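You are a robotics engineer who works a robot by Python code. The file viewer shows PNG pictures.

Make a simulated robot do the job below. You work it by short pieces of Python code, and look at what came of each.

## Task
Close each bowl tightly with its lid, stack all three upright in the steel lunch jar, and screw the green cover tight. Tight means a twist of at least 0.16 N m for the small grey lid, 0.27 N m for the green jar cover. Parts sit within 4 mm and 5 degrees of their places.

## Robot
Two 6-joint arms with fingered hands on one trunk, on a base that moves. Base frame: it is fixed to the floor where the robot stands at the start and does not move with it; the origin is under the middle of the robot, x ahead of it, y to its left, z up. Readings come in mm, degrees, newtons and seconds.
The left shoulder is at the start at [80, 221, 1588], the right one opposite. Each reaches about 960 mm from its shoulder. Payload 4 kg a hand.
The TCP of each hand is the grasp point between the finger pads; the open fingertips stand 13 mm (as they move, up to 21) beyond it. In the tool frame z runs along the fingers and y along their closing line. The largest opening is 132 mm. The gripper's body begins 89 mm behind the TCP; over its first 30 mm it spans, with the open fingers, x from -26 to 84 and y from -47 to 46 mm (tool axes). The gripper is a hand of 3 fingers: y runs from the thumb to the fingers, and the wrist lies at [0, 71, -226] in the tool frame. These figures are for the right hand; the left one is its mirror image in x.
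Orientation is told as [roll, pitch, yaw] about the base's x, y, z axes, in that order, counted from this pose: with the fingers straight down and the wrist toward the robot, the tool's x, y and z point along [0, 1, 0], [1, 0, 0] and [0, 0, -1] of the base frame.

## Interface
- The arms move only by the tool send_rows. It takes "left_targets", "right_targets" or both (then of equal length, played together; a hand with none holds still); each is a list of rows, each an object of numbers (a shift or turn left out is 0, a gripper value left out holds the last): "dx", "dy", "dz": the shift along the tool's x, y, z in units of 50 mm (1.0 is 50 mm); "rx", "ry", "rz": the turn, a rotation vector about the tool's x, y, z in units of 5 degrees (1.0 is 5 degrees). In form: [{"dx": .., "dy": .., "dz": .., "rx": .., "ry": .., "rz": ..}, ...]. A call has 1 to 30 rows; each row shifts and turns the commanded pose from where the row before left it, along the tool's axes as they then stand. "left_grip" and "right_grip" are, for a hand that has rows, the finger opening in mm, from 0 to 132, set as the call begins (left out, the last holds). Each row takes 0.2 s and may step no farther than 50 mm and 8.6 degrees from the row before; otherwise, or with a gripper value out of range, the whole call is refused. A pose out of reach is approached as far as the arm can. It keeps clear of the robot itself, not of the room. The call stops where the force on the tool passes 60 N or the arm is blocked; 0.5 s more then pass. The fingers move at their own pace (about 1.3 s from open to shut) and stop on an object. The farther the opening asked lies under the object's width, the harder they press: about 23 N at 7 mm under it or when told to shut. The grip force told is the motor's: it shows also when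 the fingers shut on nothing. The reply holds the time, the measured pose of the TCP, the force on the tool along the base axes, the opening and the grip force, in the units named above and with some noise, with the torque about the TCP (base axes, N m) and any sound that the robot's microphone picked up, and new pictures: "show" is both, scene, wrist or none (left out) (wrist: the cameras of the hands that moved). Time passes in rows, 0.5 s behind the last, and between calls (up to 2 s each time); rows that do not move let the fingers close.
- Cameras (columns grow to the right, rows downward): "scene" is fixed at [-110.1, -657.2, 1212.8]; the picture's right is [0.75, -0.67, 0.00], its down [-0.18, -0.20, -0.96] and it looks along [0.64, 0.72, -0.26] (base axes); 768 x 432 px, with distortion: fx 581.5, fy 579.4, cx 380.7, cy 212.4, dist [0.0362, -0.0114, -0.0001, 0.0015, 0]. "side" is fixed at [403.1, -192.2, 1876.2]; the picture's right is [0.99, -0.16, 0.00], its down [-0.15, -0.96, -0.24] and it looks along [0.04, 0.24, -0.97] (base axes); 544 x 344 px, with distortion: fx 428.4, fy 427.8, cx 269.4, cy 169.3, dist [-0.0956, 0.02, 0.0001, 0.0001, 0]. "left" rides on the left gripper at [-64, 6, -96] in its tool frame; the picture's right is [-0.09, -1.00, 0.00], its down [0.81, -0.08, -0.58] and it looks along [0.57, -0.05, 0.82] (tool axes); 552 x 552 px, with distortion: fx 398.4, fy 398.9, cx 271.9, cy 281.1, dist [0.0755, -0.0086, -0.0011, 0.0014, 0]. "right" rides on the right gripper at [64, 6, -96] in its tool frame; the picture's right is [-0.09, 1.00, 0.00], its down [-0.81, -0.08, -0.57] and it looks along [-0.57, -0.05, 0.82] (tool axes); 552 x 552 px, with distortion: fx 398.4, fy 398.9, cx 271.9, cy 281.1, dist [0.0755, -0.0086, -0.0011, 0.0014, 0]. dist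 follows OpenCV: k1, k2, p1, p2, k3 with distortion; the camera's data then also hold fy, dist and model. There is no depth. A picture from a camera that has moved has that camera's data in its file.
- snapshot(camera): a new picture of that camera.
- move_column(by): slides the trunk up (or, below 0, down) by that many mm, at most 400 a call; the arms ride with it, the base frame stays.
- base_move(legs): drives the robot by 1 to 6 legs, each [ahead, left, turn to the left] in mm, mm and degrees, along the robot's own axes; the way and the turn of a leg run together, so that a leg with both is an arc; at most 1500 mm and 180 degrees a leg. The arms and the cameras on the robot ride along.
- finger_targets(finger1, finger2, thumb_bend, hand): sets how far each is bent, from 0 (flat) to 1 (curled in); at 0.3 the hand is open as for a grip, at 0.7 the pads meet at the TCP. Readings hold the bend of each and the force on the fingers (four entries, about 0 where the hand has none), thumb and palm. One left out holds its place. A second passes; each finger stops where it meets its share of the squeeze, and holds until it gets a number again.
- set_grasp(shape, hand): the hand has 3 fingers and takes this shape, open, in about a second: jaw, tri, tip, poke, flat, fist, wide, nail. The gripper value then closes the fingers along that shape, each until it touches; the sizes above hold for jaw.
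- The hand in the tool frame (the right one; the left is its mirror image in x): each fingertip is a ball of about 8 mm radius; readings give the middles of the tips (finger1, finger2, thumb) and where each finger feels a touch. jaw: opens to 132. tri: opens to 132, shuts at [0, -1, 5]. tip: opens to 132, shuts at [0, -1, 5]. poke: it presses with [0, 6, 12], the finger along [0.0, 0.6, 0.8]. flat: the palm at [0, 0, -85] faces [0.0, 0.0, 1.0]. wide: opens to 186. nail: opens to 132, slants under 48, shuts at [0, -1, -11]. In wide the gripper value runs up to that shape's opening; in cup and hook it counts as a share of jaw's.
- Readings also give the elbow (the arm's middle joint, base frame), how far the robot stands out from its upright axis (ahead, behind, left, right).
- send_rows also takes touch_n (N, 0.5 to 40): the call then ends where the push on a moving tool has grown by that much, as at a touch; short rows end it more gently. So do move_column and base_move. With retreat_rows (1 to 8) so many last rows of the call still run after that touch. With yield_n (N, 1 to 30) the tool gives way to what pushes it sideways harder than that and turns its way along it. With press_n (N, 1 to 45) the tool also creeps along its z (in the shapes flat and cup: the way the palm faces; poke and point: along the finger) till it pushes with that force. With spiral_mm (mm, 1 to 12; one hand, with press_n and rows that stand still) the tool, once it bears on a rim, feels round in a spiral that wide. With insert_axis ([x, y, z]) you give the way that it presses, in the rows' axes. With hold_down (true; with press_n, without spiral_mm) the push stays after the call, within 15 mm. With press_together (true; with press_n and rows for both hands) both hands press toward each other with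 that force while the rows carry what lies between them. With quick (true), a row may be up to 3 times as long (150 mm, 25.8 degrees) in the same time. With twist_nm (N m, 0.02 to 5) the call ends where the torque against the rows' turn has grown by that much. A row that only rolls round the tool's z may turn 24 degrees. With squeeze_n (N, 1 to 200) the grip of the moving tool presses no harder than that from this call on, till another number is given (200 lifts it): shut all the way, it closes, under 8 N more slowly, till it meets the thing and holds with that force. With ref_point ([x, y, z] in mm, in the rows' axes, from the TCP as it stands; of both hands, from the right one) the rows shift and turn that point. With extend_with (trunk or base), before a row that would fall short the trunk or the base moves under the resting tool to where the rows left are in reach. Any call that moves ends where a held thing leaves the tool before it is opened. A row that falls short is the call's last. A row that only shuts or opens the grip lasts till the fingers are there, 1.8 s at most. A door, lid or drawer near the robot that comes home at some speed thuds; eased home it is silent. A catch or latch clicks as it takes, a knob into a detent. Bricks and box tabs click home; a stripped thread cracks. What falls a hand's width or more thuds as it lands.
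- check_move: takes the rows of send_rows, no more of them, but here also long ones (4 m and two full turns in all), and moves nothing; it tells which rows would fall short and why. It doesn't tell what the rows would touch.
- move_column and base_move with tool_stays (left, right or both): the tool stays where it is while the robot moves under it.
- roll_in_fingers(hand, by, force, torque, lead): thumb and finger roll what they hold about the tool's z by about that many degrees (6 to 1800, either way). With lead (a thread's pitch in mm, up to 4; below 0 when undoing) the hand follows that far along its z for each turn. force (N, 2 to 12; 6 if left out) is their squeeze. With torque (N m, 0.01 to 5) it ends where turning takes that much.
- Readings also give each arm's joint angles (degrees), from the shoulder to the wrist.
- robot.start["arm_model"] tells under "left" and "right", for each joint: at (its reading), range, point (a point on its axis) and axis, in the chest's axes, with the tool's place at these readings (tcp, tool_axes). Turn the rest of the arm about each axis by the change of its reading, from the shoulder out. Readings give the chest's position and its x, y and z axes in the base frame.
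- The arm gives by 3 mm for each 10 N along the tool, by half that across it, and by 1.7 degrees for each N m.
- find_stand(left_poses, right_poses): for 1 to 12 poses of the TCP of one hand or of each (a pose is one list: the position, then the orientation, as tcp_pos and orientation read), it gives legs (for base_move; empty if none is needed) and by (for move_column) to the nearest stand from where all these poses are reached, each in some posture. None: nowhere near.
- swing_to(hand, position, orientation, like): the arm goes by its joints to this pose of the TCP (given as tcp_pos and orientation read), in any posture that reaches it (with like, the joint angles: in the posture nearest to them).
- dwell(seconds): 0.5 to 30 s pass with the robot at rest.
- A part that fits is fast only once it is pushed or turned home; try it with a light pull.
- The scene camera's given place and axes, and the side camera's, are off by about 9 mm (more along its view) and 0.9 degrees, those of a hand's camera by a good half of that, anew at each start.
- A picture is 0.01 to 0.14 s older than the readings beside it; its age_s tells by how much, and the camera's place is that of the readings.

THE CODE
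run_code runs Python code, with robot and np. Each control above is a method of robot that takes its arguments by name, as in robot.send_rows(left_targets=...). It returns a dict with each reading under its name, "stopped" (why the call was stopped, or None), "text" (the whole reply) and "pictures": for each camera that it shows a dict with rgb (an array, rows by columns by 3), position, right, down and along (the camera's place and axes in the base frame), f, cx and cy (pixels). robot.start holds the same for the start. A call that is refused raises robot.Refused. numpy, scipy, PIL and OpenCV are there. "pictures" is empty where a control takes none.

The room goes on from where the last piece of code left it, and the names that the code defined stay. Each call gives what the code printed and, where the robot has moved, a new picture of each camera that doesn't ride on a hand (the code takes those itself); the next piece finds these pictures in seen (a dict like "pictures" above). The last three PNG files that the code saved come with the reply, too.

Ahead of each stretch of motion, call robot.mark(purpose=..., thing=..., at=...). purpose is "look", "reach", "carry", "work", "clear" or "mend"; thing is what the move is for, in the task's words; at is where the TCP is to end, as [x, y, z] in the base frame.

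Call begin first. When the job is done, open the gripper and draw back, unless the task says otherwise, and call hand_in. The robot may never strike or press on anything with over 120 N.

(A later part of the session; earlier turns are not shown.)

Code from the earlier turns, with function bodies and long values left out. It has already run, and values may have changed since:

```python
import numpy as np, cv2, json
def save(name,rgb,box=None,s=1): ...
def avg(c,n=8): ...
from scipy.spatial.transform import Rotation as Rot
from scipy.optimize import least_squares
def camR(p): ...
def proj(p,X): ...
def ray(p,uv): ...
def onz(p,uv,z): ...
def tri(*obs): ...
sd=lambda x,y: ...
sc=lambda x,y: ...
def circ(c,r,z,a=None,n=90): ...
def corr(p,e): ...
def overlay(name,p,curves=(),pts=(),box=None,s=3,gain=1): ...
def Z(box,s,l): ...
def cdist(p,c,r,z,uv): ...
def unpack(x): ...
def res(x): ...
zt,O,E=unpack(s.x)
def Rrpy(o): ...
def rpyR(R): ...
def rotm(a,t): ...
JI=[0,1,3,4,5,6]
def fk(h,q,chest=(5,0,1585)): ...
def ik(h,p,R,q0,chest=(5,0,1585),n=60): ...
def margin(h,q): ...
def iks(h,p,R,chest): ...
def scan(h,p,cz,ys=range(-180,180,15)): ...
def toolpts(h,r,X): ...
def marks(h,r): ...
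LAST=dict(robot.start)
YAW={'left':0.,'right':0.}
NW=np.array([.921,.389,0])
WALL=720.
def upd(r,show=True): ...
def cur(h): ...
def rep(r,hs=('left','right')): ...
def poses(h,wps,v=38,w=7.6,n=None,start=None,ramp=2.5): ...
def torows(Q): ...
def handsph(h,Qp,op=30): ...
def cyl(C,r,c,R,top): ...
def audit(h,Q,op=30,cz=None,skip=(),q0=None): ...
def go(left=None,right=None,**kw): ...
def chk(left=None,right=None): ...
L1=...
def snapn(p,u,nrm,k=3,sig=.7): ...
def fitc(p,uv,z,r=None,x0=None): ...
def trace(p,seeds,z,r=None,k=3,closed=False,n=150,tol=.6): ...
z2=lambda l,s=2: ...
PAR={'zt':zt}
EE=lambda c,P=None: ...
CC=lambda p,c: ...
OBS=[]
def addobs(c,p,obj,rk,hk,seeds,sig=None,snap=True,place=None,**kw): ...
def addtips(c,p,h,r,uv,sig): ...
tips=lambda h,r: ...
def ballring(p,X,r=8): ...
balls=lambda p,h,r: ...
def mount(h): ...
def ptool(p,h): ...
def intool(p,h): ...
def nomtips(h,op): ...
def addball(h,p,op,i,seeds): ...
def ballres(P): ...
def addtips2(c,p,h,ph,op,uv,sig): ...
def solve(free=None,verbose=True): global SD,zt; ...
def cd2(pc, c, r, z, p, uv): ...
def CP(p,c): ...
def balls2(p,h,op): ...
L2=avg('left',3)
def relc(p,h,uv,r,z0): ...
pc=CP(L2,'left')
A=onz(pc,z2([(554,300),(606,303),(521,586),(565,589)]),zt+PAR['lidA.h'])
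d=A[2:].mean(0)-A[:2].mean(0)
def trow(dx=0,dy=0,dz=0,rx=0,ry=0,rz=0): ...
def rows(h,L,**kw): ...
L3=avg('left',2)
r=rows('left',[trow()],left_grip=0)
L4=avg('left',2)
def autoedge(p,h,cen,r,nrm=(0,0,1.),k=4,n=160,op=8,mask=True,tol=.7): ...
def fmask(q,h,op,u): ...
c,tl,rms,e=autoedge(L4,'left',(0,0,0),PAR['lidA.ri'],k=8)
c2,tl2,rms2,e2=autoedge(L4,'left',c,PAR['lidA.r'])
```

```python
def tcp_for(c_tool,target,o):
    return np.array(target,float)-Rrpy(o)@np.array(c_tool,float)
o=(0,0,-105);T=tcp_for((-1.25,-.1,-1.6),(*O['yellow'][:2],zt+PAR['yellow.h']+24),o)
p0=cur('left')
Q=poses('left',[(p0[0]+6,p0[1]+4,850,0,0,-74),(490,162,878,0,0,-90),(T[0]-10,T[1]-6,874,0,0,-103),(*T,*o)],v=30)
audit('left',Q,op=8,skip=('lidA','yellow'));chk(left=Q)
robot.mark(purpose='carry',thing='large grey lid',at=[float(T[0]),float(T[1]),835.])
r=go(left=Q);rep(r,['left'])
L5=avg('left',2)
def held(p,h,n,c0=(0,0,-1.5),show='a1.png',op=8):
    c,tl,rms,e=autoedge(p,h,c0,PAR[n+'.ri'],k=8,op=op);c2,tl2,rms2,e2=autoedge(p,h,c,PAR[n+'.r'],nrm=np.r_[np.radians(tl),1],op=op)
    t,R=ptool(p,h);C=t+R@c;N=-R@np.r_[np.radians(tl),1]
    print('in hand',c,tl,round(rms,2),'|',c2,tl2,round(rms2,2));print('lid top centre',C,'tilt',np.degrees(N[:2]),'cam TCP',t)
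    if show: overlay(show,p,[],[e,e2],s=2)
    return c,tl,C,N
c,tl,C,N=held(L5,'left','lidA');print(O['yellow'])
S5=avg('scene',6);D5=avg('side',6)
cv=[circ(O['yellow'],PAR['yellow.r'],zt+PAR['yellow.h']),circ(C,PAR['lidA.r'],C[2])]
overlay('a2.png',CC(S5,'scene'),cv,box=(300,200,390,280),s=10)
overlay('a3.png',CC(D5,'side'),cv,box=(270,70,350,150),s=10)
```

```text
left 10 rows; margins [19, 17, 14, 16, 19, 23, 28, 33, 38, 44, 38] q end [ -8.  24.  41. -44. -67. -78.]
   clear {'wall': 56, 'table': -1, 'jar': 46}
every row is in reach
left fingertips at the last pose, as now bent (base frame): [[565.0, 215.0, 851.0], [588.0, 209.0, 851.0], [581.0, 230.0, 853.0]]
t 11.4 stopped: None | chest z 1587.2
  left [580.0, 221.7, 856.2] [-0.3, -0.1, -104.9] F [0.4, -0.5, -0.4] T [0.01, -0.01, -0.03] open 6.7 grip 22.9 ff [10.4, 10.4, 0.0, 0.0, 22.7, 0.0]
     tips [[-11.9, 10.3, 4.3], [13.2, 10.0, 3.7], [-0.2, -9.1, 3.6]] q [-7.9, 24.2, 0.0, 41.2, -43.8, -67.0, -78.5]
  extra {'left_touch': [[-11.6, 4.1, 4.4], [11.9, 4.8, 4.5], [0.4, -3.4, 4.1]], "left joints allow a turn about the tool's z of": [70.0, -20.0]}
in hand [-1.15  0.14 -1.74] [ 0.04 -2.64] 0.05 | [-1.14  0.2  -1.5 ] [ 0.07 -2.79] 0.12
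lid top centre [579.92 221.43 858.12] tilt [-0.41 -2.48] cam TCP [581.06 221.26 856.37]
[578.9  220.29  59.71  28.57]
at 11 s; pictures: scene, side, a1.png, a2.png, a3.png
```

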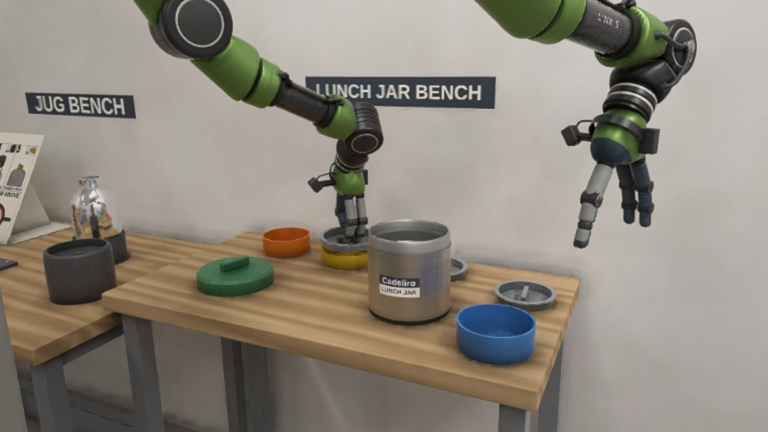

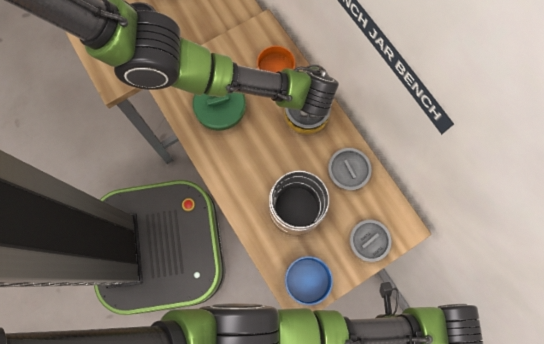

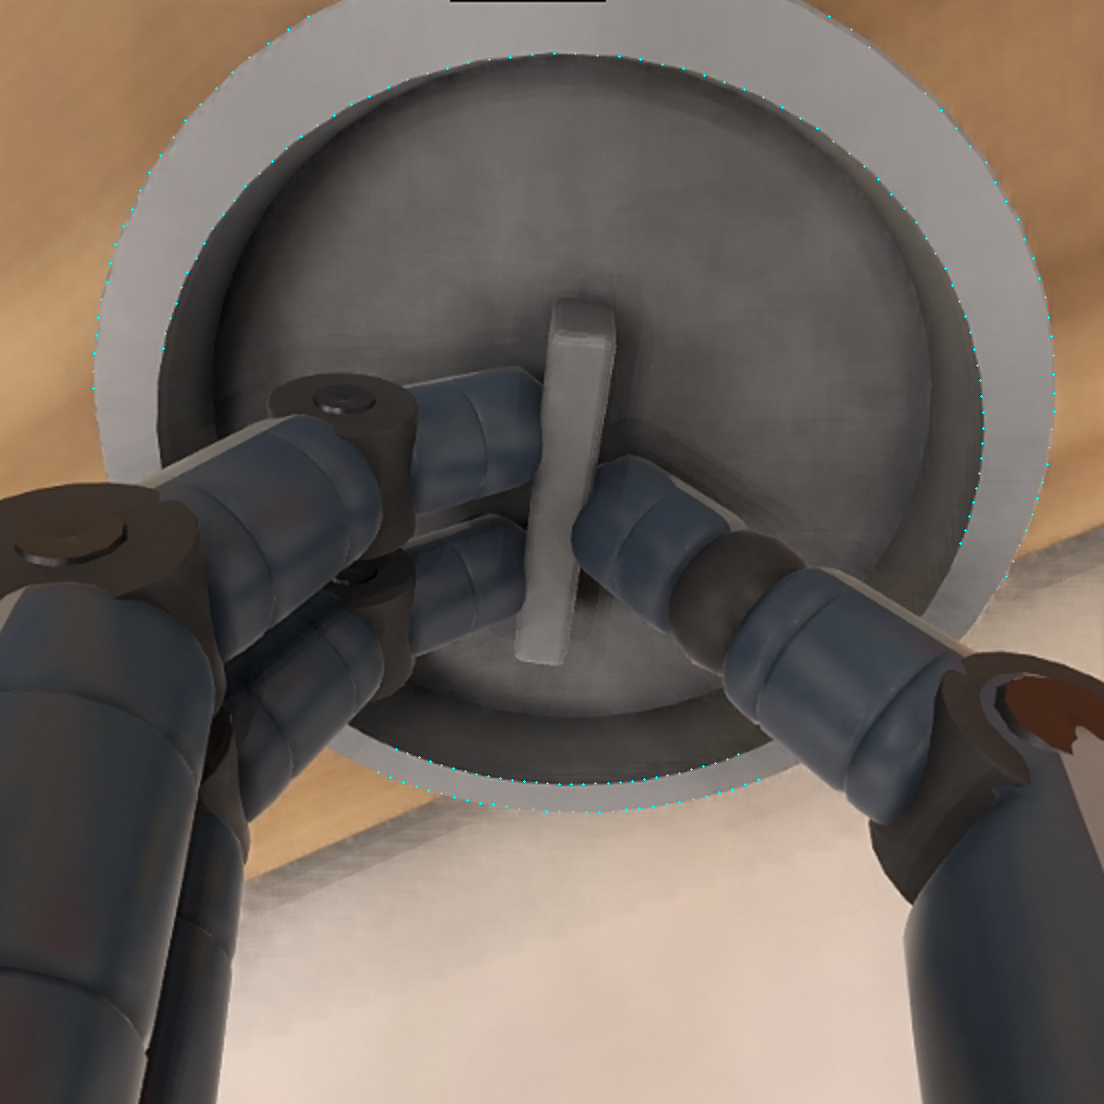

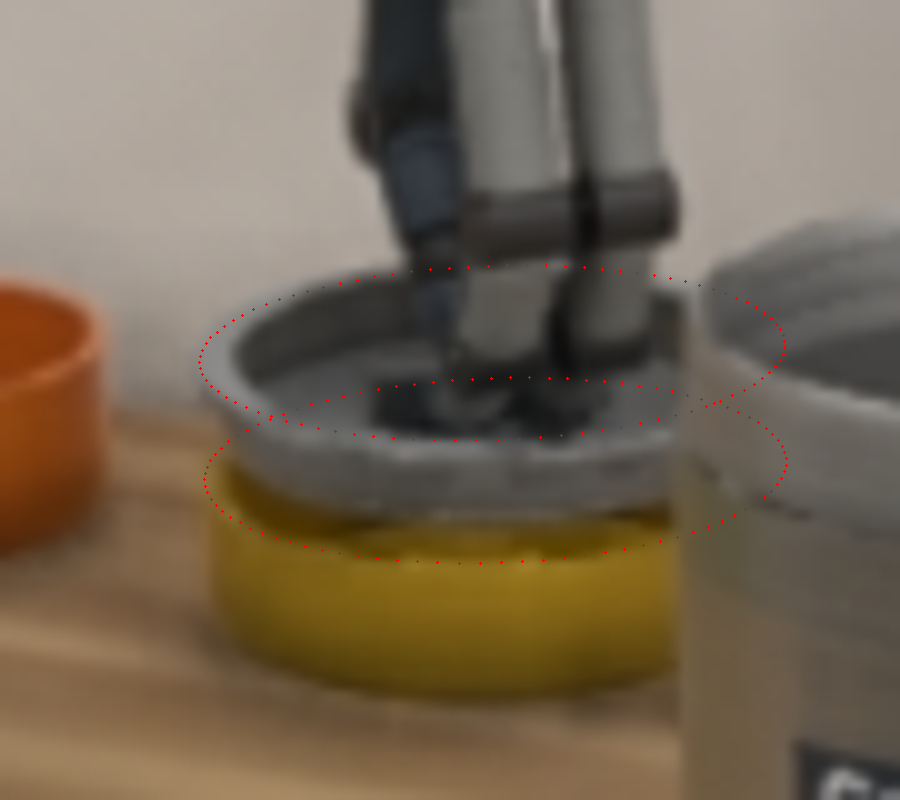

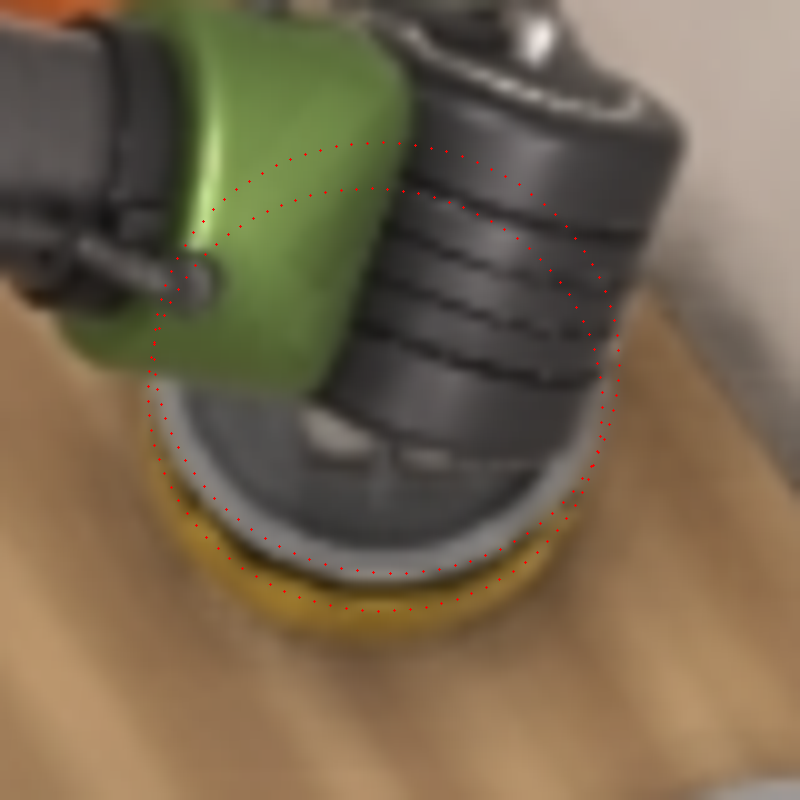

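```python
def lvl(h,N):
    """tool-frame rotation vector (deg) that brings the up-normal N to vertical"""
    R=Rrpy(LAST[h+'_orientation']);N=np.array(N)/np.linalg.norm(N);return np.degrees(R.T@np.cross(N,[0,0,1.]))
def brows(h,steps):
    """steps: (base shift, tool rotvec)"""
    R=Rrpy(LAST[h+'_orientation']);out=[]
    for d,rv in steps:
        out.append(trow(*[float(x) for x in R.T@np.array(d,float)],*[float(x) for x in rv]));R=R@Rot.from_rotvec(np.radians(rv)).as_matrix()
    return out
rv=lvl('left',N);d=O['yellow'][:2]-C[:2];print(rv,d);Z3=np.zeros(3)
r=rows('left',brows('left',[((*(d/2),-2),rv/2)]*2+[((0,0,-3),Z3)]*7),touch_n=3)
L6=avg('left',2);c,tl,C,N=held(L6,'left','lidA');print('rim',zt+PAR['yellow.h'])
S5=avg('scene',6);overlay('a2.png',CC(S5,'scene'),cv[:1],box=(300,200,390,280),s=10)
```

```text
[-2.5   0.24  0.01] [-1.02 -1.14]
t 13.8 stopped: stopped in row 9 (left hand): the force on the tool changed by as much as was asked; the commanded pose now lies on the row's line, as far along as the tool got | chest z 1587.3
  left [578.4, 220.7, 835.4] [-0.1, -2.6, -104.8] F [-0.2, -0.5, 1.3] T [-0.01, 0.02, 0.0] open 7.0 grip 23.8 ff [11.0, 11.0, 0.1, 0.1, 23.2, 0.1]
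     tips [[-11.9, 10.3, 4.3], [13.2, 10.0, 3.7], [0.3, -9.2, 2.8]] q [-7.0, 28.0, 0.0, 31.0, -43.5, -61.1, -75.3]
  extra {'left_touch': [[-12.6, 5.2, 4.0], [12.7, 5.4, 4.0], [-0.2, -3.8, 4.0]], "left joints allow a turn about the tool's z of": [70.0, -10.0], 'stopped in row 9 (left hand)': "the force on the tool changed by as much as was asked; the commanded pose now lies on the row's line, as far along as the tool got"}
in hand [-1.15  0.19 -1.85] [-0.04 -2.57] 0.05 | [-1.26  0.26 -1.53] [ 0.15 -2.69] 0.1
lid top centre [578.33 219.66 836.35] tilt [ 0.06 -0.06] cam TCP [579.48 219.47 834.49]
rim 833.2509001120218
at 14 s; pictures: scene, side, a1.png, a2.png
```

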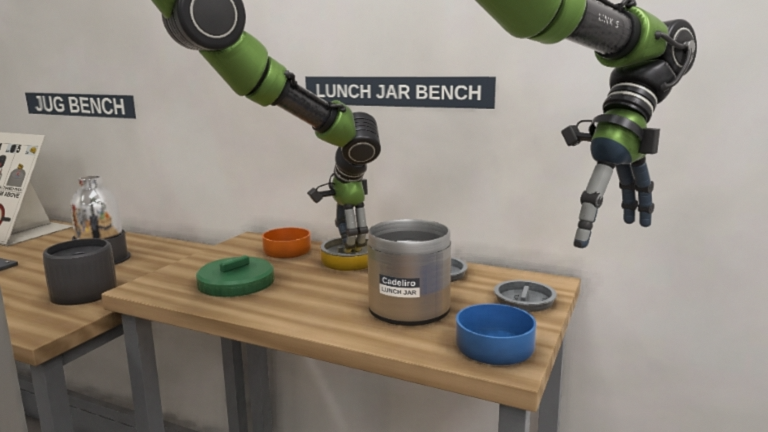

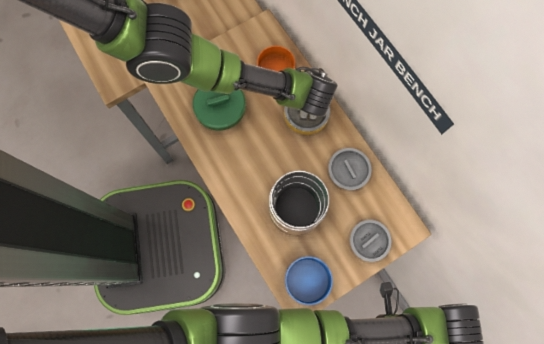

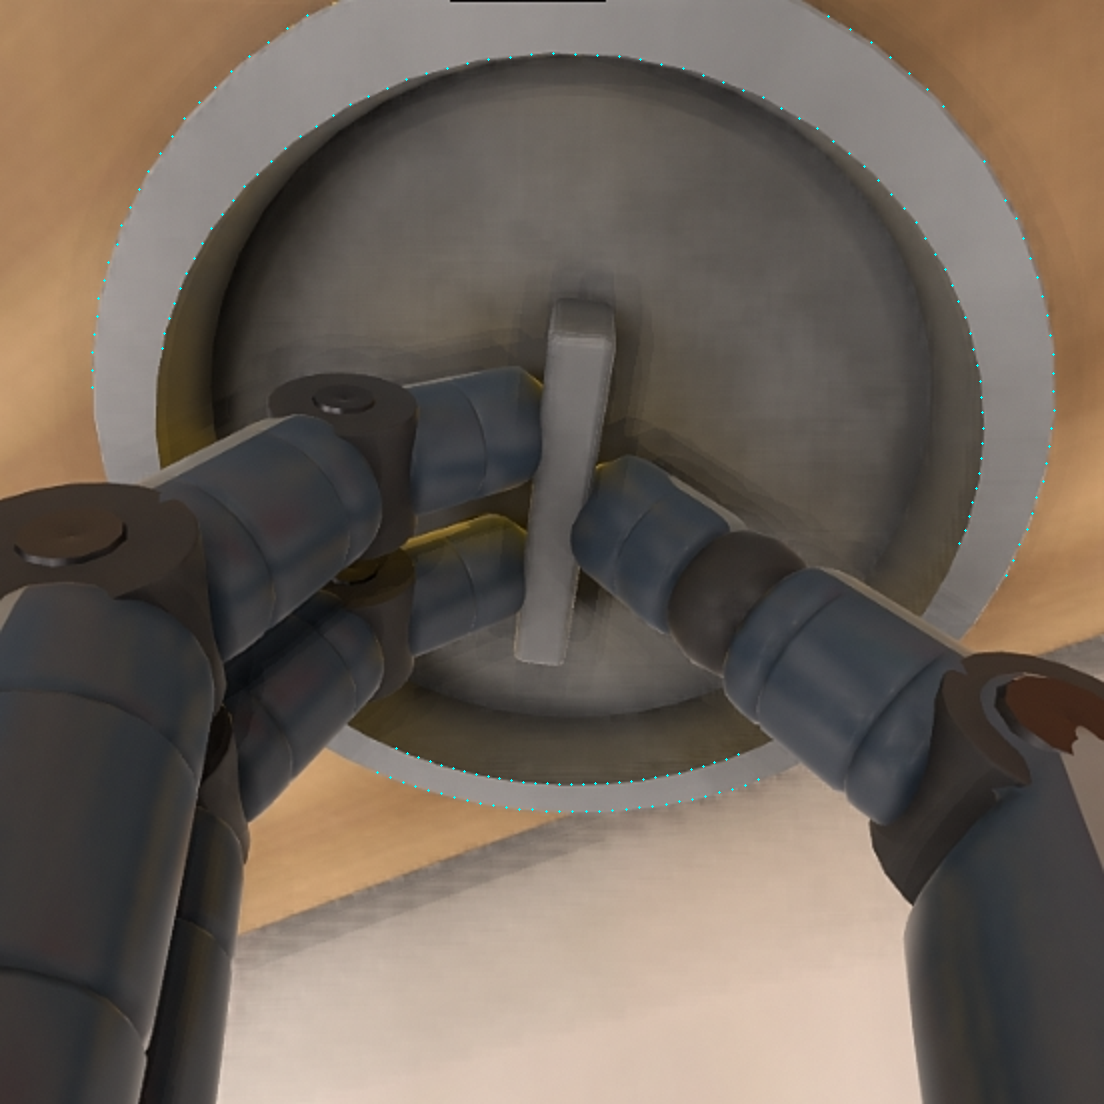

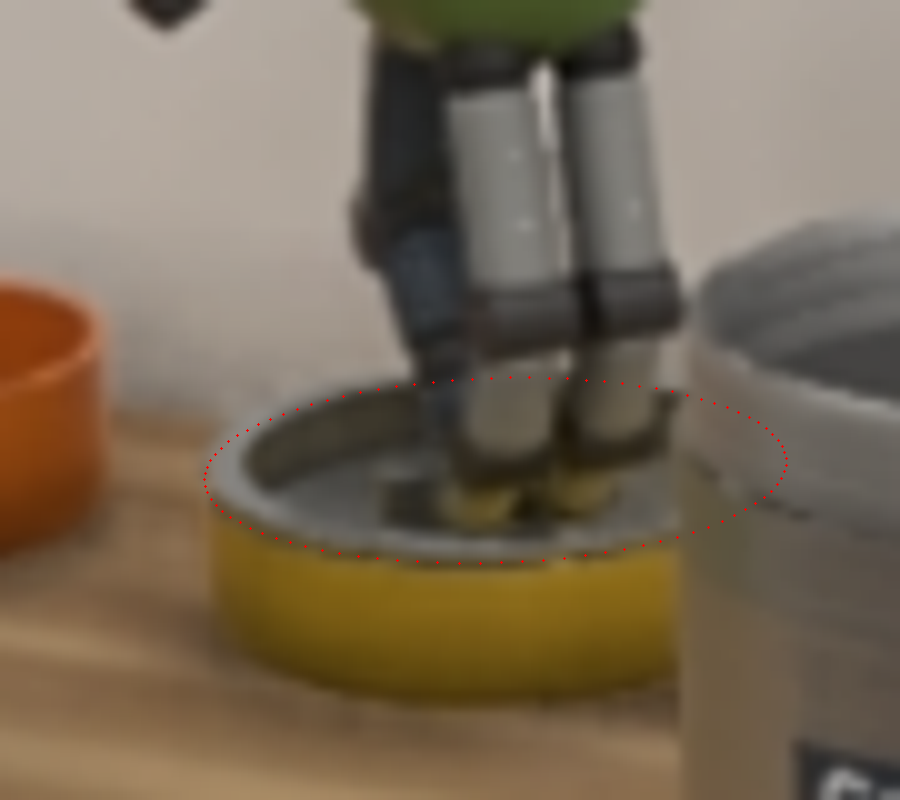

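```python
def vax(h): return [float(x) for x in (Rrpy(LAST[h+'_orientation']).T@[0,0,-1.]).round(4)]
robot.mark(purpose='work',thing='large grey lid on the yellow bowl',at=[578.4,220.7,833.])
try: r=rows('left',[trow()]*8,press_n=28,insert_axis=vax('left'))
except robot.Refused as ex:
    print('refused',ex); r=rows('left',[trow()]*8,press_n=28)
L7=avg('left',2);c,tl,C,N=held(L7,'left','lidA')
S5=avg('scene',6);overlay('a2.png',CC(S5,'scene'),[],box=(300,200,390,280),s=10)
```

```text
t 15.7 stopped: None | chest z 1587.1
  left [582.8, 219.4, 832.6] [0.1, -2.5, -104.8] F [-5.6, 2.4, 26.3] T [-0.05, 0.11, 0.01] open 9.8 grip 23.0 ff [18.7, 17.3, 0.1, 0.1, 34.2, 0.2]
     tips [[-11.9, 10.3, 4.3], [13.2, 10.0, 3.7], [0.3, -9.2, 2.8]] q [-6.9, 33.7, 0.0, 19.2, -46.1, -56.8, -70.5]
  extra {'left_mean force': [-6.57, 1.13, 23.47], 'left_touch': [[-12.1, 6.3, 7.5], [10.8, 5.7, 7.1], [0.4, -4.8, 5.2]], 'right_mean force': [0.02, 0.12, 0.27], "left joints allow a turn about the tool's z of": [60.0, 0.0], 'heard': 'snap'}
in hand [-1.28  0.58 -2.83] [-0.15 -2.41] 0.05 | [-1.39  0.6  -2.52] [ 0.02 -2.49] 0.11
lid top centre [582.41 220.03 836.04] tilt [ 0.08 -0.1 ] cam TCP [583.76 220.15 833.19]
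at 16 s; pictures: scene, side, a1.png, a2.png
```

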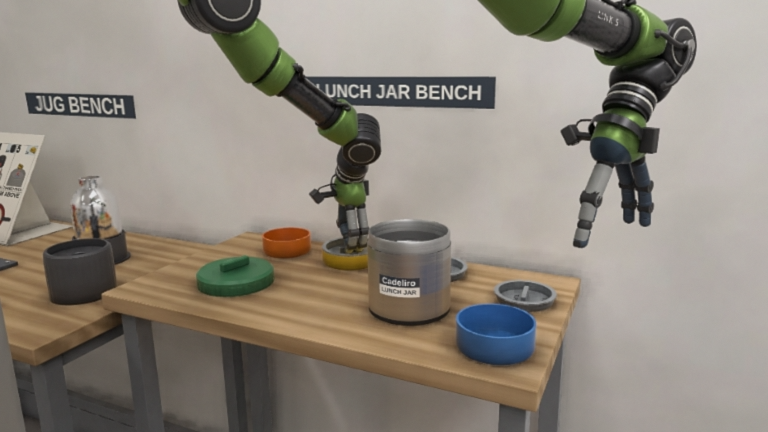

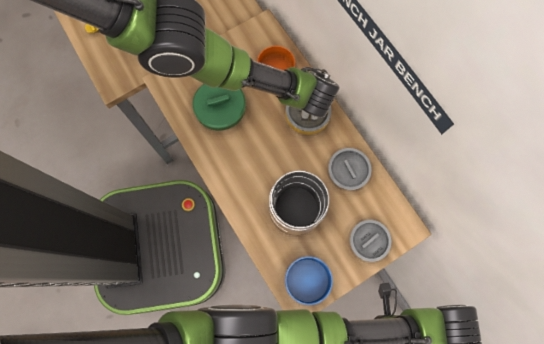

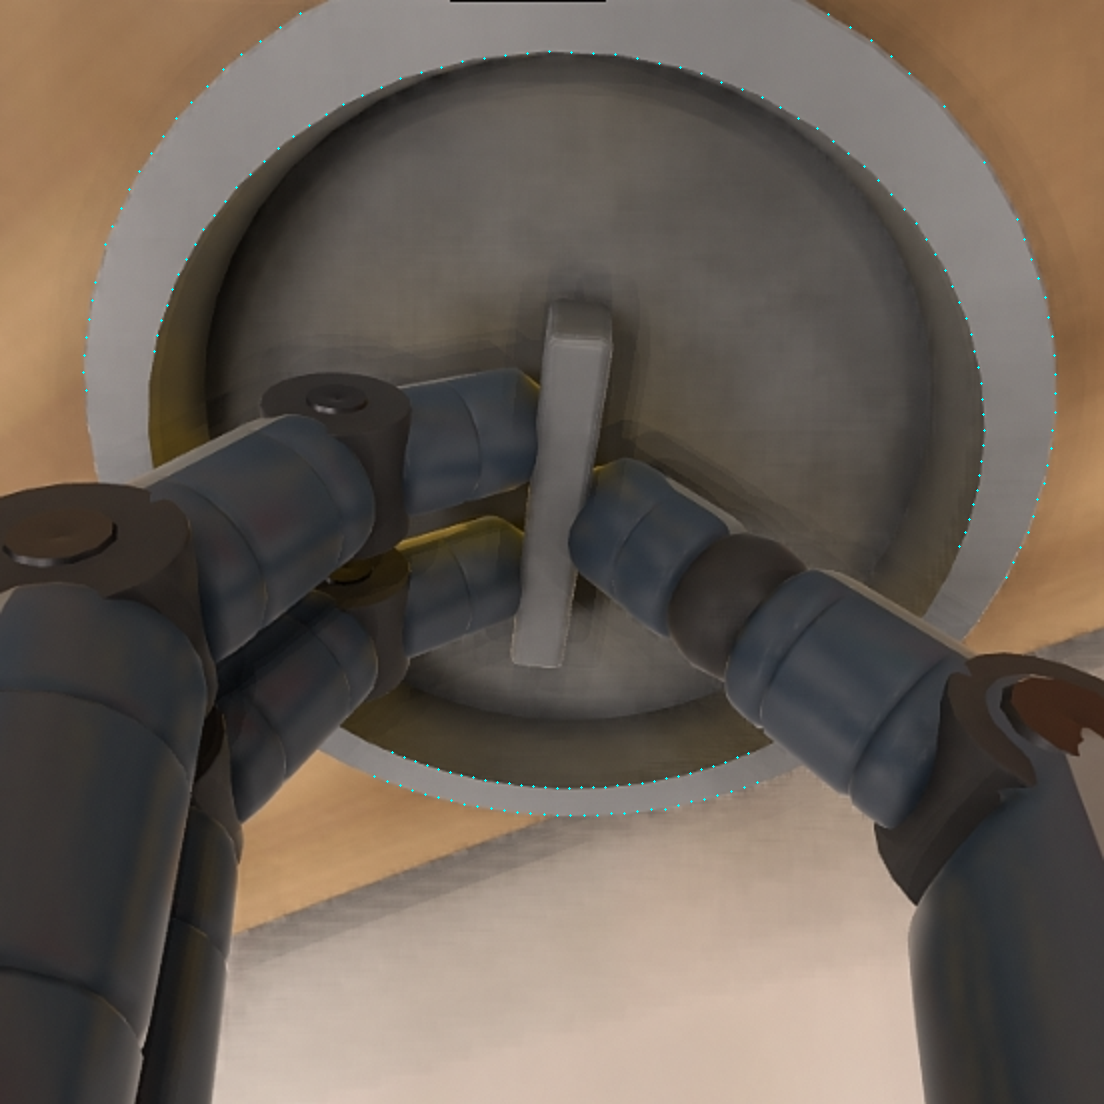

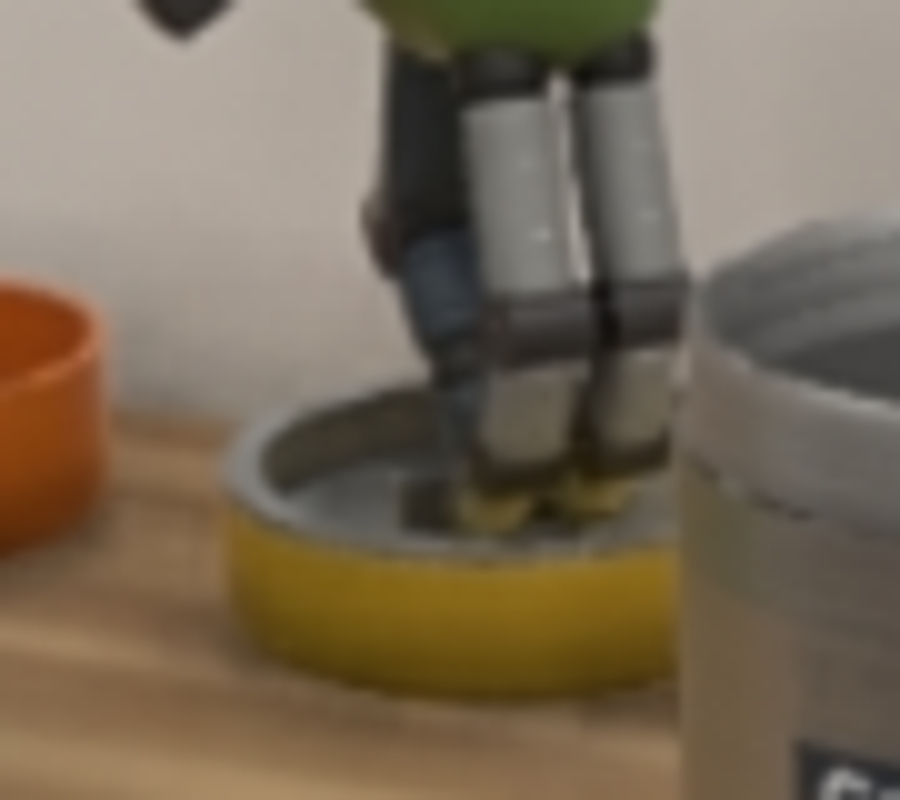

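```python
np.set_printoptions(precision=1)
YEL=C.copy()   # closed yellow bowl: top centre
YEL_YAW=-104.8
PAR['yellow2.x'],PAR['yellow2.y']=C[:2]
def best(h,p,o,cz):
    s=iks(h,p,Rrpy(o),(6,0,cz-5));return (int(margin(h,s[0])),s[0].round(0)) if s else (-99,None)
def sideo(head,th,h='left',camdown=True):
    # fingers point along heading, th degrees below the horizontal
    a,t=np.radians([head,th]);z=np.array([np.cos(a)*np.cos(t),np.sin(a)*np.cos(t),-np.sin(t)]);up=np.array([np.cos(a)*np.sin(t),np.sin(a)*np.sin(t),np.cos(t)])
    x=up*(1 if (h=='left')==camdown else -1);return rpyR(np.c_[x,np.cross(z,x),z])
print(sideo(0,38),sideo(20,38))
for cz in(1587,1520,1500,1480,1460,1440):
    print(cz,'lidB',best('right',(659,48,817),(0,0,194.8),cz),'lidT',best('right',(673,-140,817),(0,0,117.6),cz),best('right',(673,-140,817),(0,0,-62.4),cz)[0])
    for hd in(-8,5): print('    orange',hd,best('left',(512,364,824),sideo(hd,38),cz),end='')
    print()
    for xy in[(410,105),(430,125),(445,135),(455,120)]:
        print('    ',xy,[best('right',(*xy,843),(0,0,y),cz)[0] for y in range(90,-121,-15)],best('left',(xy[0]-8,xy[1]-3,824),sideo(20,38),cz))
```

```text
[ 52.   0. -90.] [ 52.   0. -70.]
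1587 lidB (-99, None) lidT (-99, None) -99
    orange -8 (42, array([  22.,   -3.,   54., -122.,  -18.,   14.]))    orange 5 (51, array([ 12.,  -3.,  54., -96., -34.,   2.]))
     (410, 105) [-99, -99, -99, -99, -99, -99, -99, 19, 32, 38, 46, 52, 57, 47, 23] (22, array([-54.,   4.,  46., -49., -93.,  22.]))
     (430, 125) [-99, -99, -99, -99, -99, -99, -99, -99, -99, 25, 36, 44, 49, 48, 23] (25, array([-49.,   4.,  47., -52., -90.,  19.]))
     (445, 135) [-99, -99, -99, -99, -99, -99, -99, -99, -99, -99, 25, 36, 43, 47, 25] (27, array([-46.,   4.,  46., -55., -87.,  18.]))
     (455, 120) [-99, -99, -99, -99, -99, -99, -99, -99, -99, -99, 26, 36, 43, 48, 29] (27, array([-46.,   8.,  41., -54., -87.,  19.]))
1520 lidB (-99, None) lidT (-99, None) -99
    orange -8 (55, array([ 22., -11.,  76., -73., -16., -36.]))    orange 5 (55, array([ 12., -10.,  76., -75., -35., -23.]))
     (410, 105) [8, 5, 3, 2, 3, 5, 8, 13, 19, 26, 35, 44, 53, 38, 16] (12, array([ -54.,   -5.,   70.,  -51., -103.,   10.]))
     (430, 125) [13, 11, 11, 11, 11, 11, 13, 16, 22, 29, 37, 46, 55, 38, 17] (16, array([-49.,  -5.,  71., -53., -99.,   7.]))
     (445, 135) [18, -99, -99, -99, -99, -99, 18, 20, 24, 30, 38, 47, 56, 39, 17] (18, array([-46.,  -5.,  70., -55., -96.,   5.]))
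     (455, 120) [17, -99, -99, -99, -99, -99, 17, 18, 23, 29, 37, 45, 54, 41, 20] (18, array([-46.,  -2.,  67., -55., -97.,   6.]))
1500 lidB (-99, None) lidT (-99, None) -99
    orange -8 (53, array([ 22., -12.,  81., -62., -17., -48.]))    orange 5 (53, array([ 12., -12.,  81., -71., -36., -29.]))
     (410, 105) [4, 0, -1, -2, -1, 0, 4, 9, 16, 23, 32, 41, 51, 36, 15] (9, array([ -54.,   -6.,   76.,  -51., -105.,    7.]))
     (430, 125) [8, 5, 3, 3, 3, 5, 8, 12, 18, 26, 34, 43, 52, 36, 15] (13, array([ -49.,   -7.,   76.,  -54., -101.,    4.]))
     (445, 135) [11, 10, 10, 11, 10, 10, 11, 15, 20, 27, 35, 44, 53, 37, 16] (16, array([-46.,  -6.,  76., -55., -99.,   2.]))
     (455, 120) [11, 9, 8, 9, 8, 9, 10, 14, 19, 26, 34, 42, 51, 39, 19] (15, array([-46.,  -4.,  73., -55., -99.,   3.]))
1480 lidB (14, array([ -26.,   39.,   28.,  -15.,  -29., -158.])) lidT (-99, None) -99
    orange -8 (52, array([ 22., -14.,  86., -53., -19., -57.]))    orange 5 (52, array([ 12., -13.,  86., -66., -38., -35.]))
     (410, 105) [0, -3, -5, -6, -5, -3, 0, 6, 13, 21, 29, 39, 48, 34, 14] (7, array([ -54.,   -8.,   81.,  -52., -107.,    4.]))
     (430, 125) [4, 0, -1, -2, -1, 0, 4, 9, 15, 23, 31, 40, 49, 34, 14] (11, array([ -49.,   -8.,   81.,  -55., -103.,    1.]))
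     (445, 135) [7, 4, 2, 2, 2, 3, 6, 11, 17, 24, 32, 41, 50, 35, 15] (14, array([ -46.,   -8.,   81.,  -56., -101.,   -1.]))
     (455, 120) [7, 3, 2, 1, 1, 3, 5, 10, 15, 23, 31, 39, 48, 37, 18] (13, array([ -46.,   -5.,   78.,  -56., -101.,   -1.]))
1460 lidB (11, array([ -26.,   35.,   39.,  -13.,  -35., -161.])) lidT (30, array([-14.,  39.,  32., -43., -67., -88.])) -99
    orange -8 (51, array([ 22., -15.,  91., -46., -21., -65.]))    orange 5 (51, array([ 12., -15.,  90., -62., -39., -39.]))
     (410, 105) [-2, -6, -9, -10, -9, -6, -2, 3, 10, 18, 27, 36, 45, 32, 13] (5, array([ -54.,   -9.,   85.,  -53., -110.,    1.]))
     (430, 125) [0, -3, -5, -6, -5, -3, 0, 5, 12, 20, 28, 37, 46, 32, 13] (9, array([ -49.,   -9.,   86.,  -55., -105.,   -2.]))
     (445, 135) [2, 0, -2, -3, -2, 0, 2, 7, 13, 21, 29, 38, 47, 33, 14] (12, array([ -46.,   -9.,   85.,  -57., -103.,   -4.]))
     (455, 120) [3, 0, -3, -3, -3, -1, 1, 6, 12, 20, 28, 37, 45, 35, 16] (11, array([ -46.,   -6.,   83.,  -56., -103.,   -4.]))
1440 lidB (9, array([ -26.,   33.,   46.,  -11.,  -40., -163.])) lidT (39, array([-14.,  36.,  41., -41., -72., -92.])) -99
    orange -8 (50, array([ 22., -16.,  95., -40., -24., -71.]))    orange 5 (50, array([ 12., -16.,  95., -59., -41., -44.]))
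     (410, 105) [-5, -10, -13, -14, -13, -10, -5, 0, 7, 15, 24, 33, 42, 31, 12] (3, array([ -54.,  -10.,   90.,  -54., -112.,   -2.]))
     (430, 125) [-2, -7, -9, -10, -9, -7, -3, 2, 9, 17, 26, 35, 43, 31, 12] (7, array([ -49.,  -10.,   90.,  -56., -107.,   -5.]))
     (445, 135) [0, -4, -7, -7, -7, -4, -1, 4, 10, 18, 27, 35, 44, 31, 13] (10, array([ -46.,  -10.,   90.,  -57., -104.,   -7.]))
     (455, 120) [0, -4, -7, -8, -7, -5, -2, 3, 9, 17, 25, 34, 43, 34, 15] (9, array([ -46.,   -7.,   87.,  -57., -105.,   -7.]))
at 16 s; pictures: none, as the robot has not moved
```

```python
robot.mark(purpose='clear',thing='yellow bowl',at=[578,222,868])
r=rows('left',brows('left',[((0,0,5),Z3),((-1,0,10),(.8,0,0)),((-2,1,15),(.8,0,0)),((-2,1,14),(.9,0,0))]),left_grip=24)
L8=avg('left',2);t,R=ptool(L8,'left');c,tl,C,N=held(L8,'left','lidA',c0=R.T@(YEL-t),op=24)
```

```text
t 17.1 stopped: None | chest z 1587.0
  left [574.5, 222.8, 869.4] [0.1, -0.2, -104.9] F [-1.0, 0.2, -0.6] T [0.01, 0.06, 0.02] open 22.8 grip 0.1 ff [0.1, 0.0, 0.0, 0.0, 0.1, 0.0]
     tips [[-12.4, 19.3, 5.1], [12.2, 19.4, 5.8], [-0.3, -19.7, 3.6]] q [-7.8, 20.8, 0.0, 49.1, -42.5, -70.1, -81.8]
  extra {"left joints allow a turn about the tool's z of": [70.0, -40.0]}
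in hand [-7.4  2.2 39.6] [63.8 -5.6] 0.12 | [ 1.2  1.  36.4] [16.3 -2.4] 0.21
lid top centre [568.1 223.3 829.8] tilt [-62.9  11.1] cam TCP [575.9 223.6 869.4]
at 17 s; pictures: scene, side, a1.png
```

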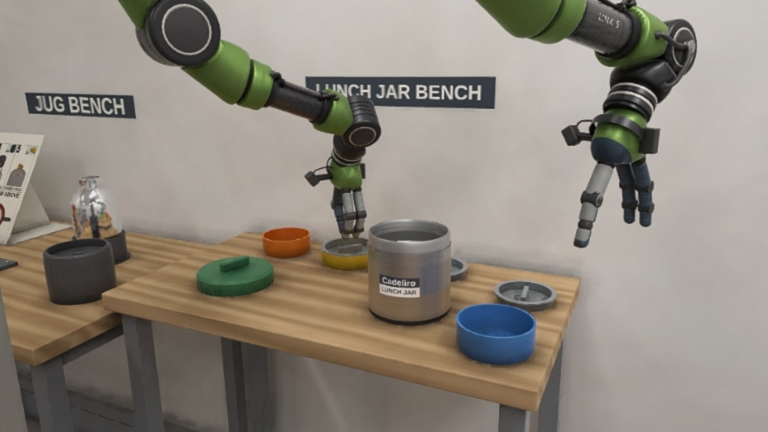

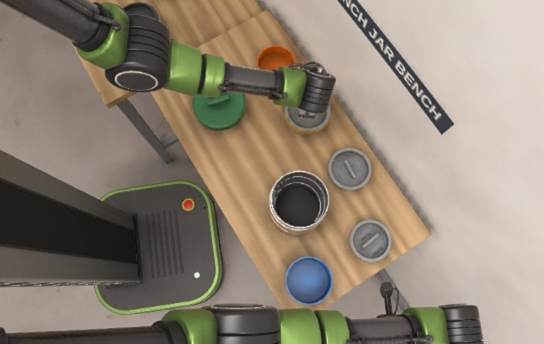

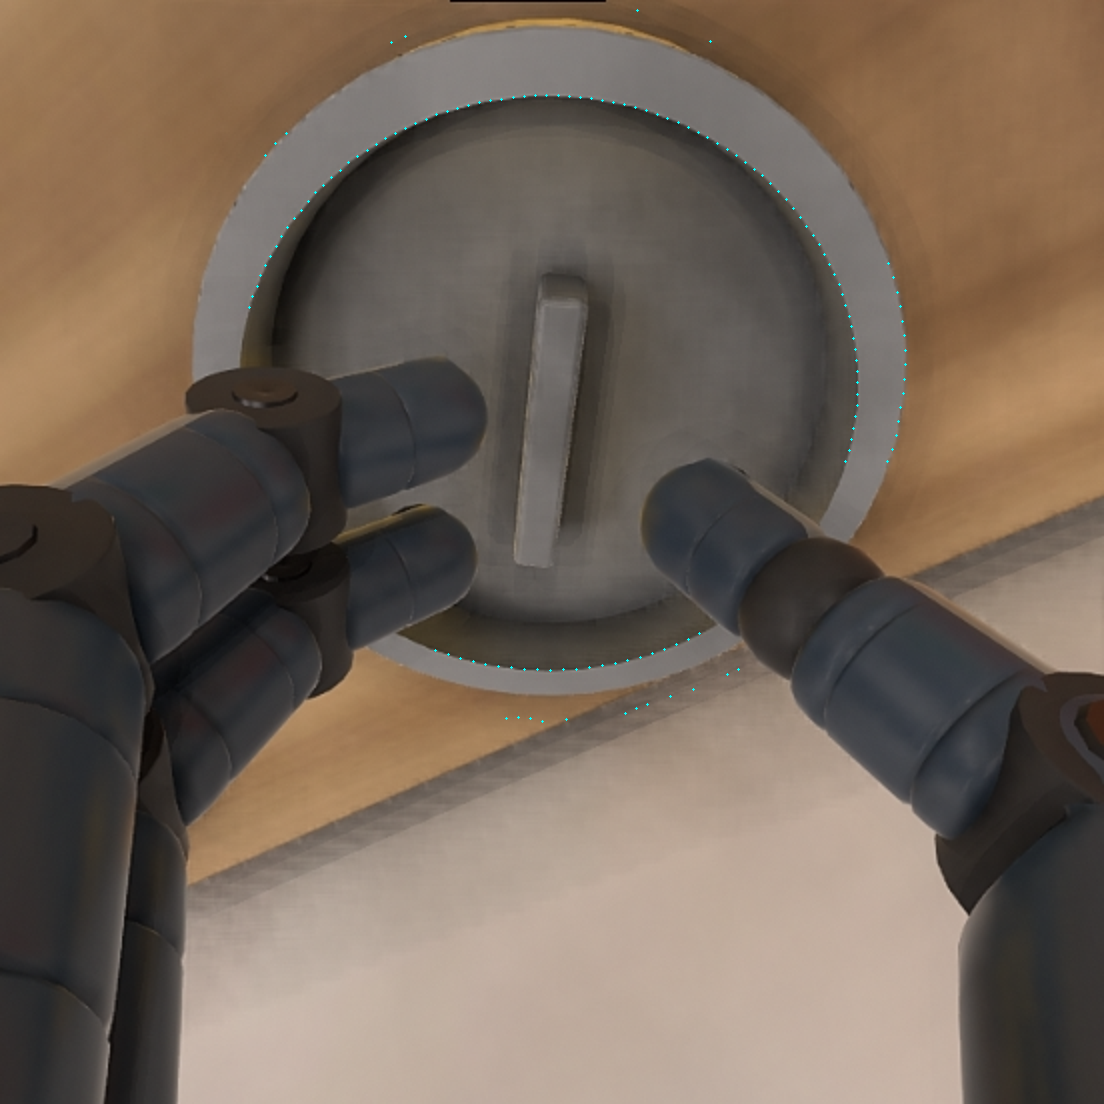

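```python
def relc(p,h,uv,r,c0,n0=(0,0)):
    q=CC(intool(p,h),h);d=ray(q,uv);o=q['position']
    if np.isscalar(c0): c0=(0,0,c0)
    def f(x):
        n=np.array([x[3]/60,x[4]/60,1.]);n/=np.linalg.norm(n);t=((x[:3]-o)@n)/(d@n);X=o+d*t[:,None]
        return np.r_[(np.linalg.norm(X-x[:3],axis=1)-r)*130/t,(x[3:]-np.array(n0)*60)*.02]
    s=least_squares(f,np.r_[c0,np.array(n0)*60],x_scale=1.,method='lm');s=least_squares(f,s.x,loss='cauchy',f_scale=.15)
    return s.x[:3],np.degrees(s.x[3:]/60),np.sqrt(np.median(s.fun**2))
def autoedge(p,h,cen,r,nrm=(0,0,1.),k=4,n=160,op=8,mask=True):
    q=CC(intool(p,h),h);cen=np.array(cen,float);N=np.array(nrm,float)
    for kk in(k,3,1.5):
        N/=np.linalg.norm(N);a=np.cross(N,[0,1.,0]);a/=np.linalg.norm(a);b=np.cross(N,a);t=np.linspace(0,2*np.pi,n,endpoint=False)[:,None]
        u=proj(q,cen+r*(a*np.cos(t)+b*np.sin(t)));tt=proj(q,cen+r*(a*np.cos(t+1e-4)+b*np.sin(t+1e-4)))-u;tt/=np.linalg.norm(tt,axis=1)[:,None]
        e,ok=snapn(p,u,np.c_[tt[:,1],-tt[:,0]],kk)
        if mask: ok&=~fmask(q,h,op,u)
        e=e[ok];cen,tl,rms=relc(p,h,e,r,cen,N[:2]/N[2]);N=np.r_[np.radians(tl),1]
    return cen,tl,rms,e
c,tl,YEL,N=held(L8,'left','lidA',c0=R.T@(YEL-t),op=24,show=None)
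del PAR['yellow2.x'],PAR['yellow2.y']
OC={n:O[n].copy() for n in O}   # current state of the table, for clearance checks
OC['yellow']=np.array([YEL[0],YEL[1],60,YEL[2]-zt]);del OC['lidA']
def audit(h,Q,op=30,cz=None,skip=(),q0=None):
    ch=np.array(LAST['chest position'],float)+[1.5,0,-5]
    if cz: ch[2]=cz-5
    q=np.array(LAST[h+'_joint angles'])[JI] if q0 is None else q0;ms=[];cl={};dq=0
    for i,p in enumerate(Q):
        q1,ok=ik(h,p[:3],Rrpy(p[3:]),q,ch);ms.append(int(margin(h,q1)) if ok else -99)
        if i: dq=max(dq,np.abs(q1-q).max())
        q=q1;C,r=handsph(h,p,op);d={'wall':(WALL-C@NW-r).min(),'table':(C[:,2]-r-803.5).min()}
        for n in OC:
            if n not in skip: d[n]=cyl(C,r,OC[n],OC[n][2],zt+OC[n][3]+(16 if n=='green' else 0))
        for k in d: cl[k]=min(cl.get(k,1e9),d[k])
    print(h,len(Q)-1,'rows; margins',ms,'q end',q.round(0),'max dq',int(dq));print('   clear',{k:int(v) for k,v in cl.items() if v<60});return q
HD=-6;TH=38
def sidepose(c,hd,back,z): a=np.radians(hd);return (c[0]-back*np.cos(a),c[1]-back*np.sin(a),z,*sideo(hd,TH))
preL=sidepose(O['orange'],HD,50,990)
QR=poses('right',[(590,-250,985,0,0,70),(628,-150,1000,0,0,165)],w=8.2)
QL=poses('left',[(535,255,935,14,0,-103),preL],n=len(QR)-1)
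ql=audit('left',QL,op=132,skip=('yellow',));qr=audit('right',QR,op=60);chk(QL,QR)
dz=np.array([0,0,-122,0,0,0])
Q2=poses('left',[sidepose(O['orange'],HD,8,824)],start=QL[-1]+dz,v=15);audit('left',Q2,op=132,cz=1465,q0=ql,skip=('orange',))
Q3=poses('right',[(655,-30,885,0,0,188),(659,48,850,0,0,194.8),(659,48,817,0,0,194.8)],start=QR[-1]+dz);audit('right',Q3,op=24,cz=1465,q0=qr,skip=('lidB',))
for xy in[(462,142),(468,148),(474,152)]:
    print('    ',xy,[best('right',(*xy,843),(0,0,y),1465)[0] for y in range(120,-121,-15)],best('left',(xy[0]-8,xy[1]-3,824),sideo(20,38),1465))
```

```text
in hand [ 5.7  1.1 33.7] [ 0.1 -0.2] 0.02 | [ 5.6  1.3 34. ] [ 0.3 -0.5] 0.05
lid top centre [581.  220.9 835.7] tilt [ 0.1 -0. ] cam TCP [575.9 223.6 869.4]
left 22 rows; margins [44, 43, 42, 42, 41, 41, 42, 44, 45, 47, 50, 49, 47, 45, 43, 42, 42, 41, 41, 42, 42, 43, 43] q end [ 26. -22. 103. -35. -24. -77.] max dq 6
   clear {'wall': 48, 'table': 52, 'orange': 45}
right 22 rows; margins [0, -1, -1, -2, -1, 0, 1, 3, 6, 9, 12, 16, 20, 24, 28, 32, 36, 41, 45, 40, 32, 25, 22] q end [ -11.   16.   79.  -19.  -59. -150.] max dq 8
   clear {}
right hand would fall short: row 2 (row 2: joint 5 at its end (1 is at the shoulder); short by 5.0 mm and 3.0 degrees; another posture of the arm reaches the last pose; with extend_with the robot looks for a place from which the rows are in reach)
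left fingertips at the last pose, as now bent (base frame): [[464.0, 350.0, 978.0], [478.0, 349.0, 997.0], [474.0, 388.0, 988.0]]
right fingertips at the last pose, as now bent (base frame): [[550.0, -142.0, 997.0], [557.0, -118.0, 997.0], [698.0, -168.0, 998.0]]
left 6 rows; margins [43, 44, 45, 47, 49, 50, 51] q end [ 21. -15.  90. -51. -23. -58.] max dq 4
   clear {'wall': 58, 'table': 0, 'yellow': 27, 'green': 6}
right 9 rows; margins [22, 20, 16, 11, 7, 6, 7, 8, 10, 11] q end [ -26.   36.   37.  -13.  -34. -160.] max dq 8
   clear {'wall': 44, 'table': 0, 'blue': 59, 'jar': 31, 'lidT': 47}
     (462, 142) [17, 11, 7, 4, 3, 3, 3, 4, 6, 10, 16, 23, 31, 39, 48, 35, 15] (15, array([ -42.,   -8.,   83.,  -57., -100.,   -5.]))
     (468, 148) [18, 12, 9, 7, 8, 10, 8, 7, 8, 12, 17, 24, 32, 40, 49, 35, 15] (16, array([-41.,  -8.,  83., -58., -98.,  -6.]))
     (474, 152) [19, 14, 11, 11, -99, -99, -99, 12, 10, 13, 18, 24, 32, 41, 49, 35, 16] (17, array([-40.,  -7.,  83., -58., -97.,  -6.]))
at 17 s; pictures: scene, side
```

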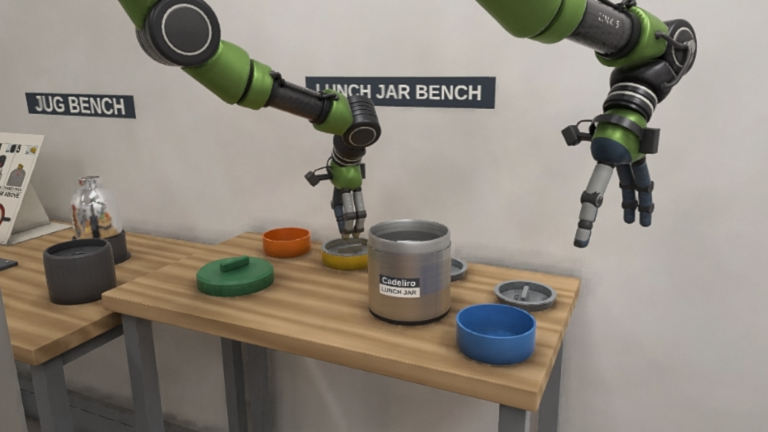

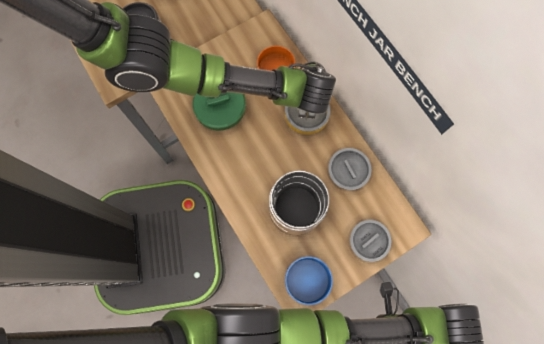

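```python
HD=-12
preL=sidepose(O['orange'],HD,42,995)
QR=poses('right',[(598,-290,987,0,-7,25),(570,-245,994,0,-3,70),(548,-216,1002,0,0,114)],w=8.2)
QL=poses('left',[(535,275,940,18,0,-104),preL],n=len(QR)-1)
ql=audit('left',QL,op=132,skip=('yellow',));qr=audit('right',QR,op=60)
Q2=poses('left',[sidepose(O['orange'],HD,12,828)],start=QL[-1]+dz,v=15);audit('left',Q2,op=132,cz=1465,q0=ql,skip=('orange',))
audit('left',[QL[-1]+dz],op=132,cz=1465,q0=ql)
Q3=poses('right',[(635,-130,885,0,0,150),(662,-20,885,0,0,185),(659,48,850,0,0,194.8),(659,48,817,0,0,194.8)],start=QR[-1]+dz);audit('right',Q3,op=24,cz=1465,q0=qr,skip=('lidB',))
c=robot.check_move(left_targets=torows(QL),right_targets=torows(QR));print(c['text'])
if 'fall short' not in c['text']:
    robot.mark(purpose='reach',thing='orange bowl (left hand) and middle grey lid (right hand)',at=[509,367,828])
    r=go(QL,QR,left_grip=132,right_grip=22);rep(r)
    L9=avg('left',2);R1=avg('right',2);save('a1.png',L9['rgb'],s=2);save('a2.png',R1['rgb'],s=2)
```

```text
left 16 rows; margins [44, 43, 43, 43, 44, 46, 49, 53, 50, 47, 45, 44, 43, 42, 43, 44, 44] q end [  30.  -20.  102.  -11.  -21. -104.] max dq 8
   clear {'wall': 48, 'table': 52, 'orange': 45}
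right 16 rows; margins [0, -1, -2, -1, 0, 0, 1, 3, 4, 6, 9, 12, 15, 19, 23, 26, 28] q end [  -9.    9.   88.  -38.  -87. -106.] max dq 7
   clear {}
left 6 rows; margins [44, 45, 47, 48, 49, 50, 51] q end [ 26. -15.  90. -30. -16. -84.] max dq 4
   clear {'wall': 55, 'table': 3, 'yellow': 36, 'green': 21}
left 0 rows; margins [44] q end [  30.  -20.  102.  -11.  -21. -104.] max dq 0
   clear {'table': 48, 'orange': 31, 'green': 31}
right 14 rows; margins [28, 30, 33, 37, 42, 44, 39, 32, 26, 19, 13, 9, 8, 10, 11] q end [ -26.   36.   37.  -13.  -34. -160.] max dq 9
   clear {'wall': 44, 'table': 0, 'blue': 22, 'jar': 39, 'lidT': 54}
right hand would fall short: row 2 (row 2: joint 5 at its end (1 is at the shoulder); short by 7.0 mm and 6.0 degrees; another posture of the arm reaches the last pose; with extend_with the robot looks for a place from which the rows are in reach)
left fingertips at the last pose, as now bent (base frame): [[471.0, 355.0, 983.0], [485.0, 351.0, 1002.0], [485.0, 391.0, 993.0]]
right fingertips at the last pose, as now bent (base frame): [[504.0, -152.0, 998.0], [526.0, -143.0, 998.0], [576.0, -284.0, 1000.0]]
at 17 s; pictures: scene, side
```

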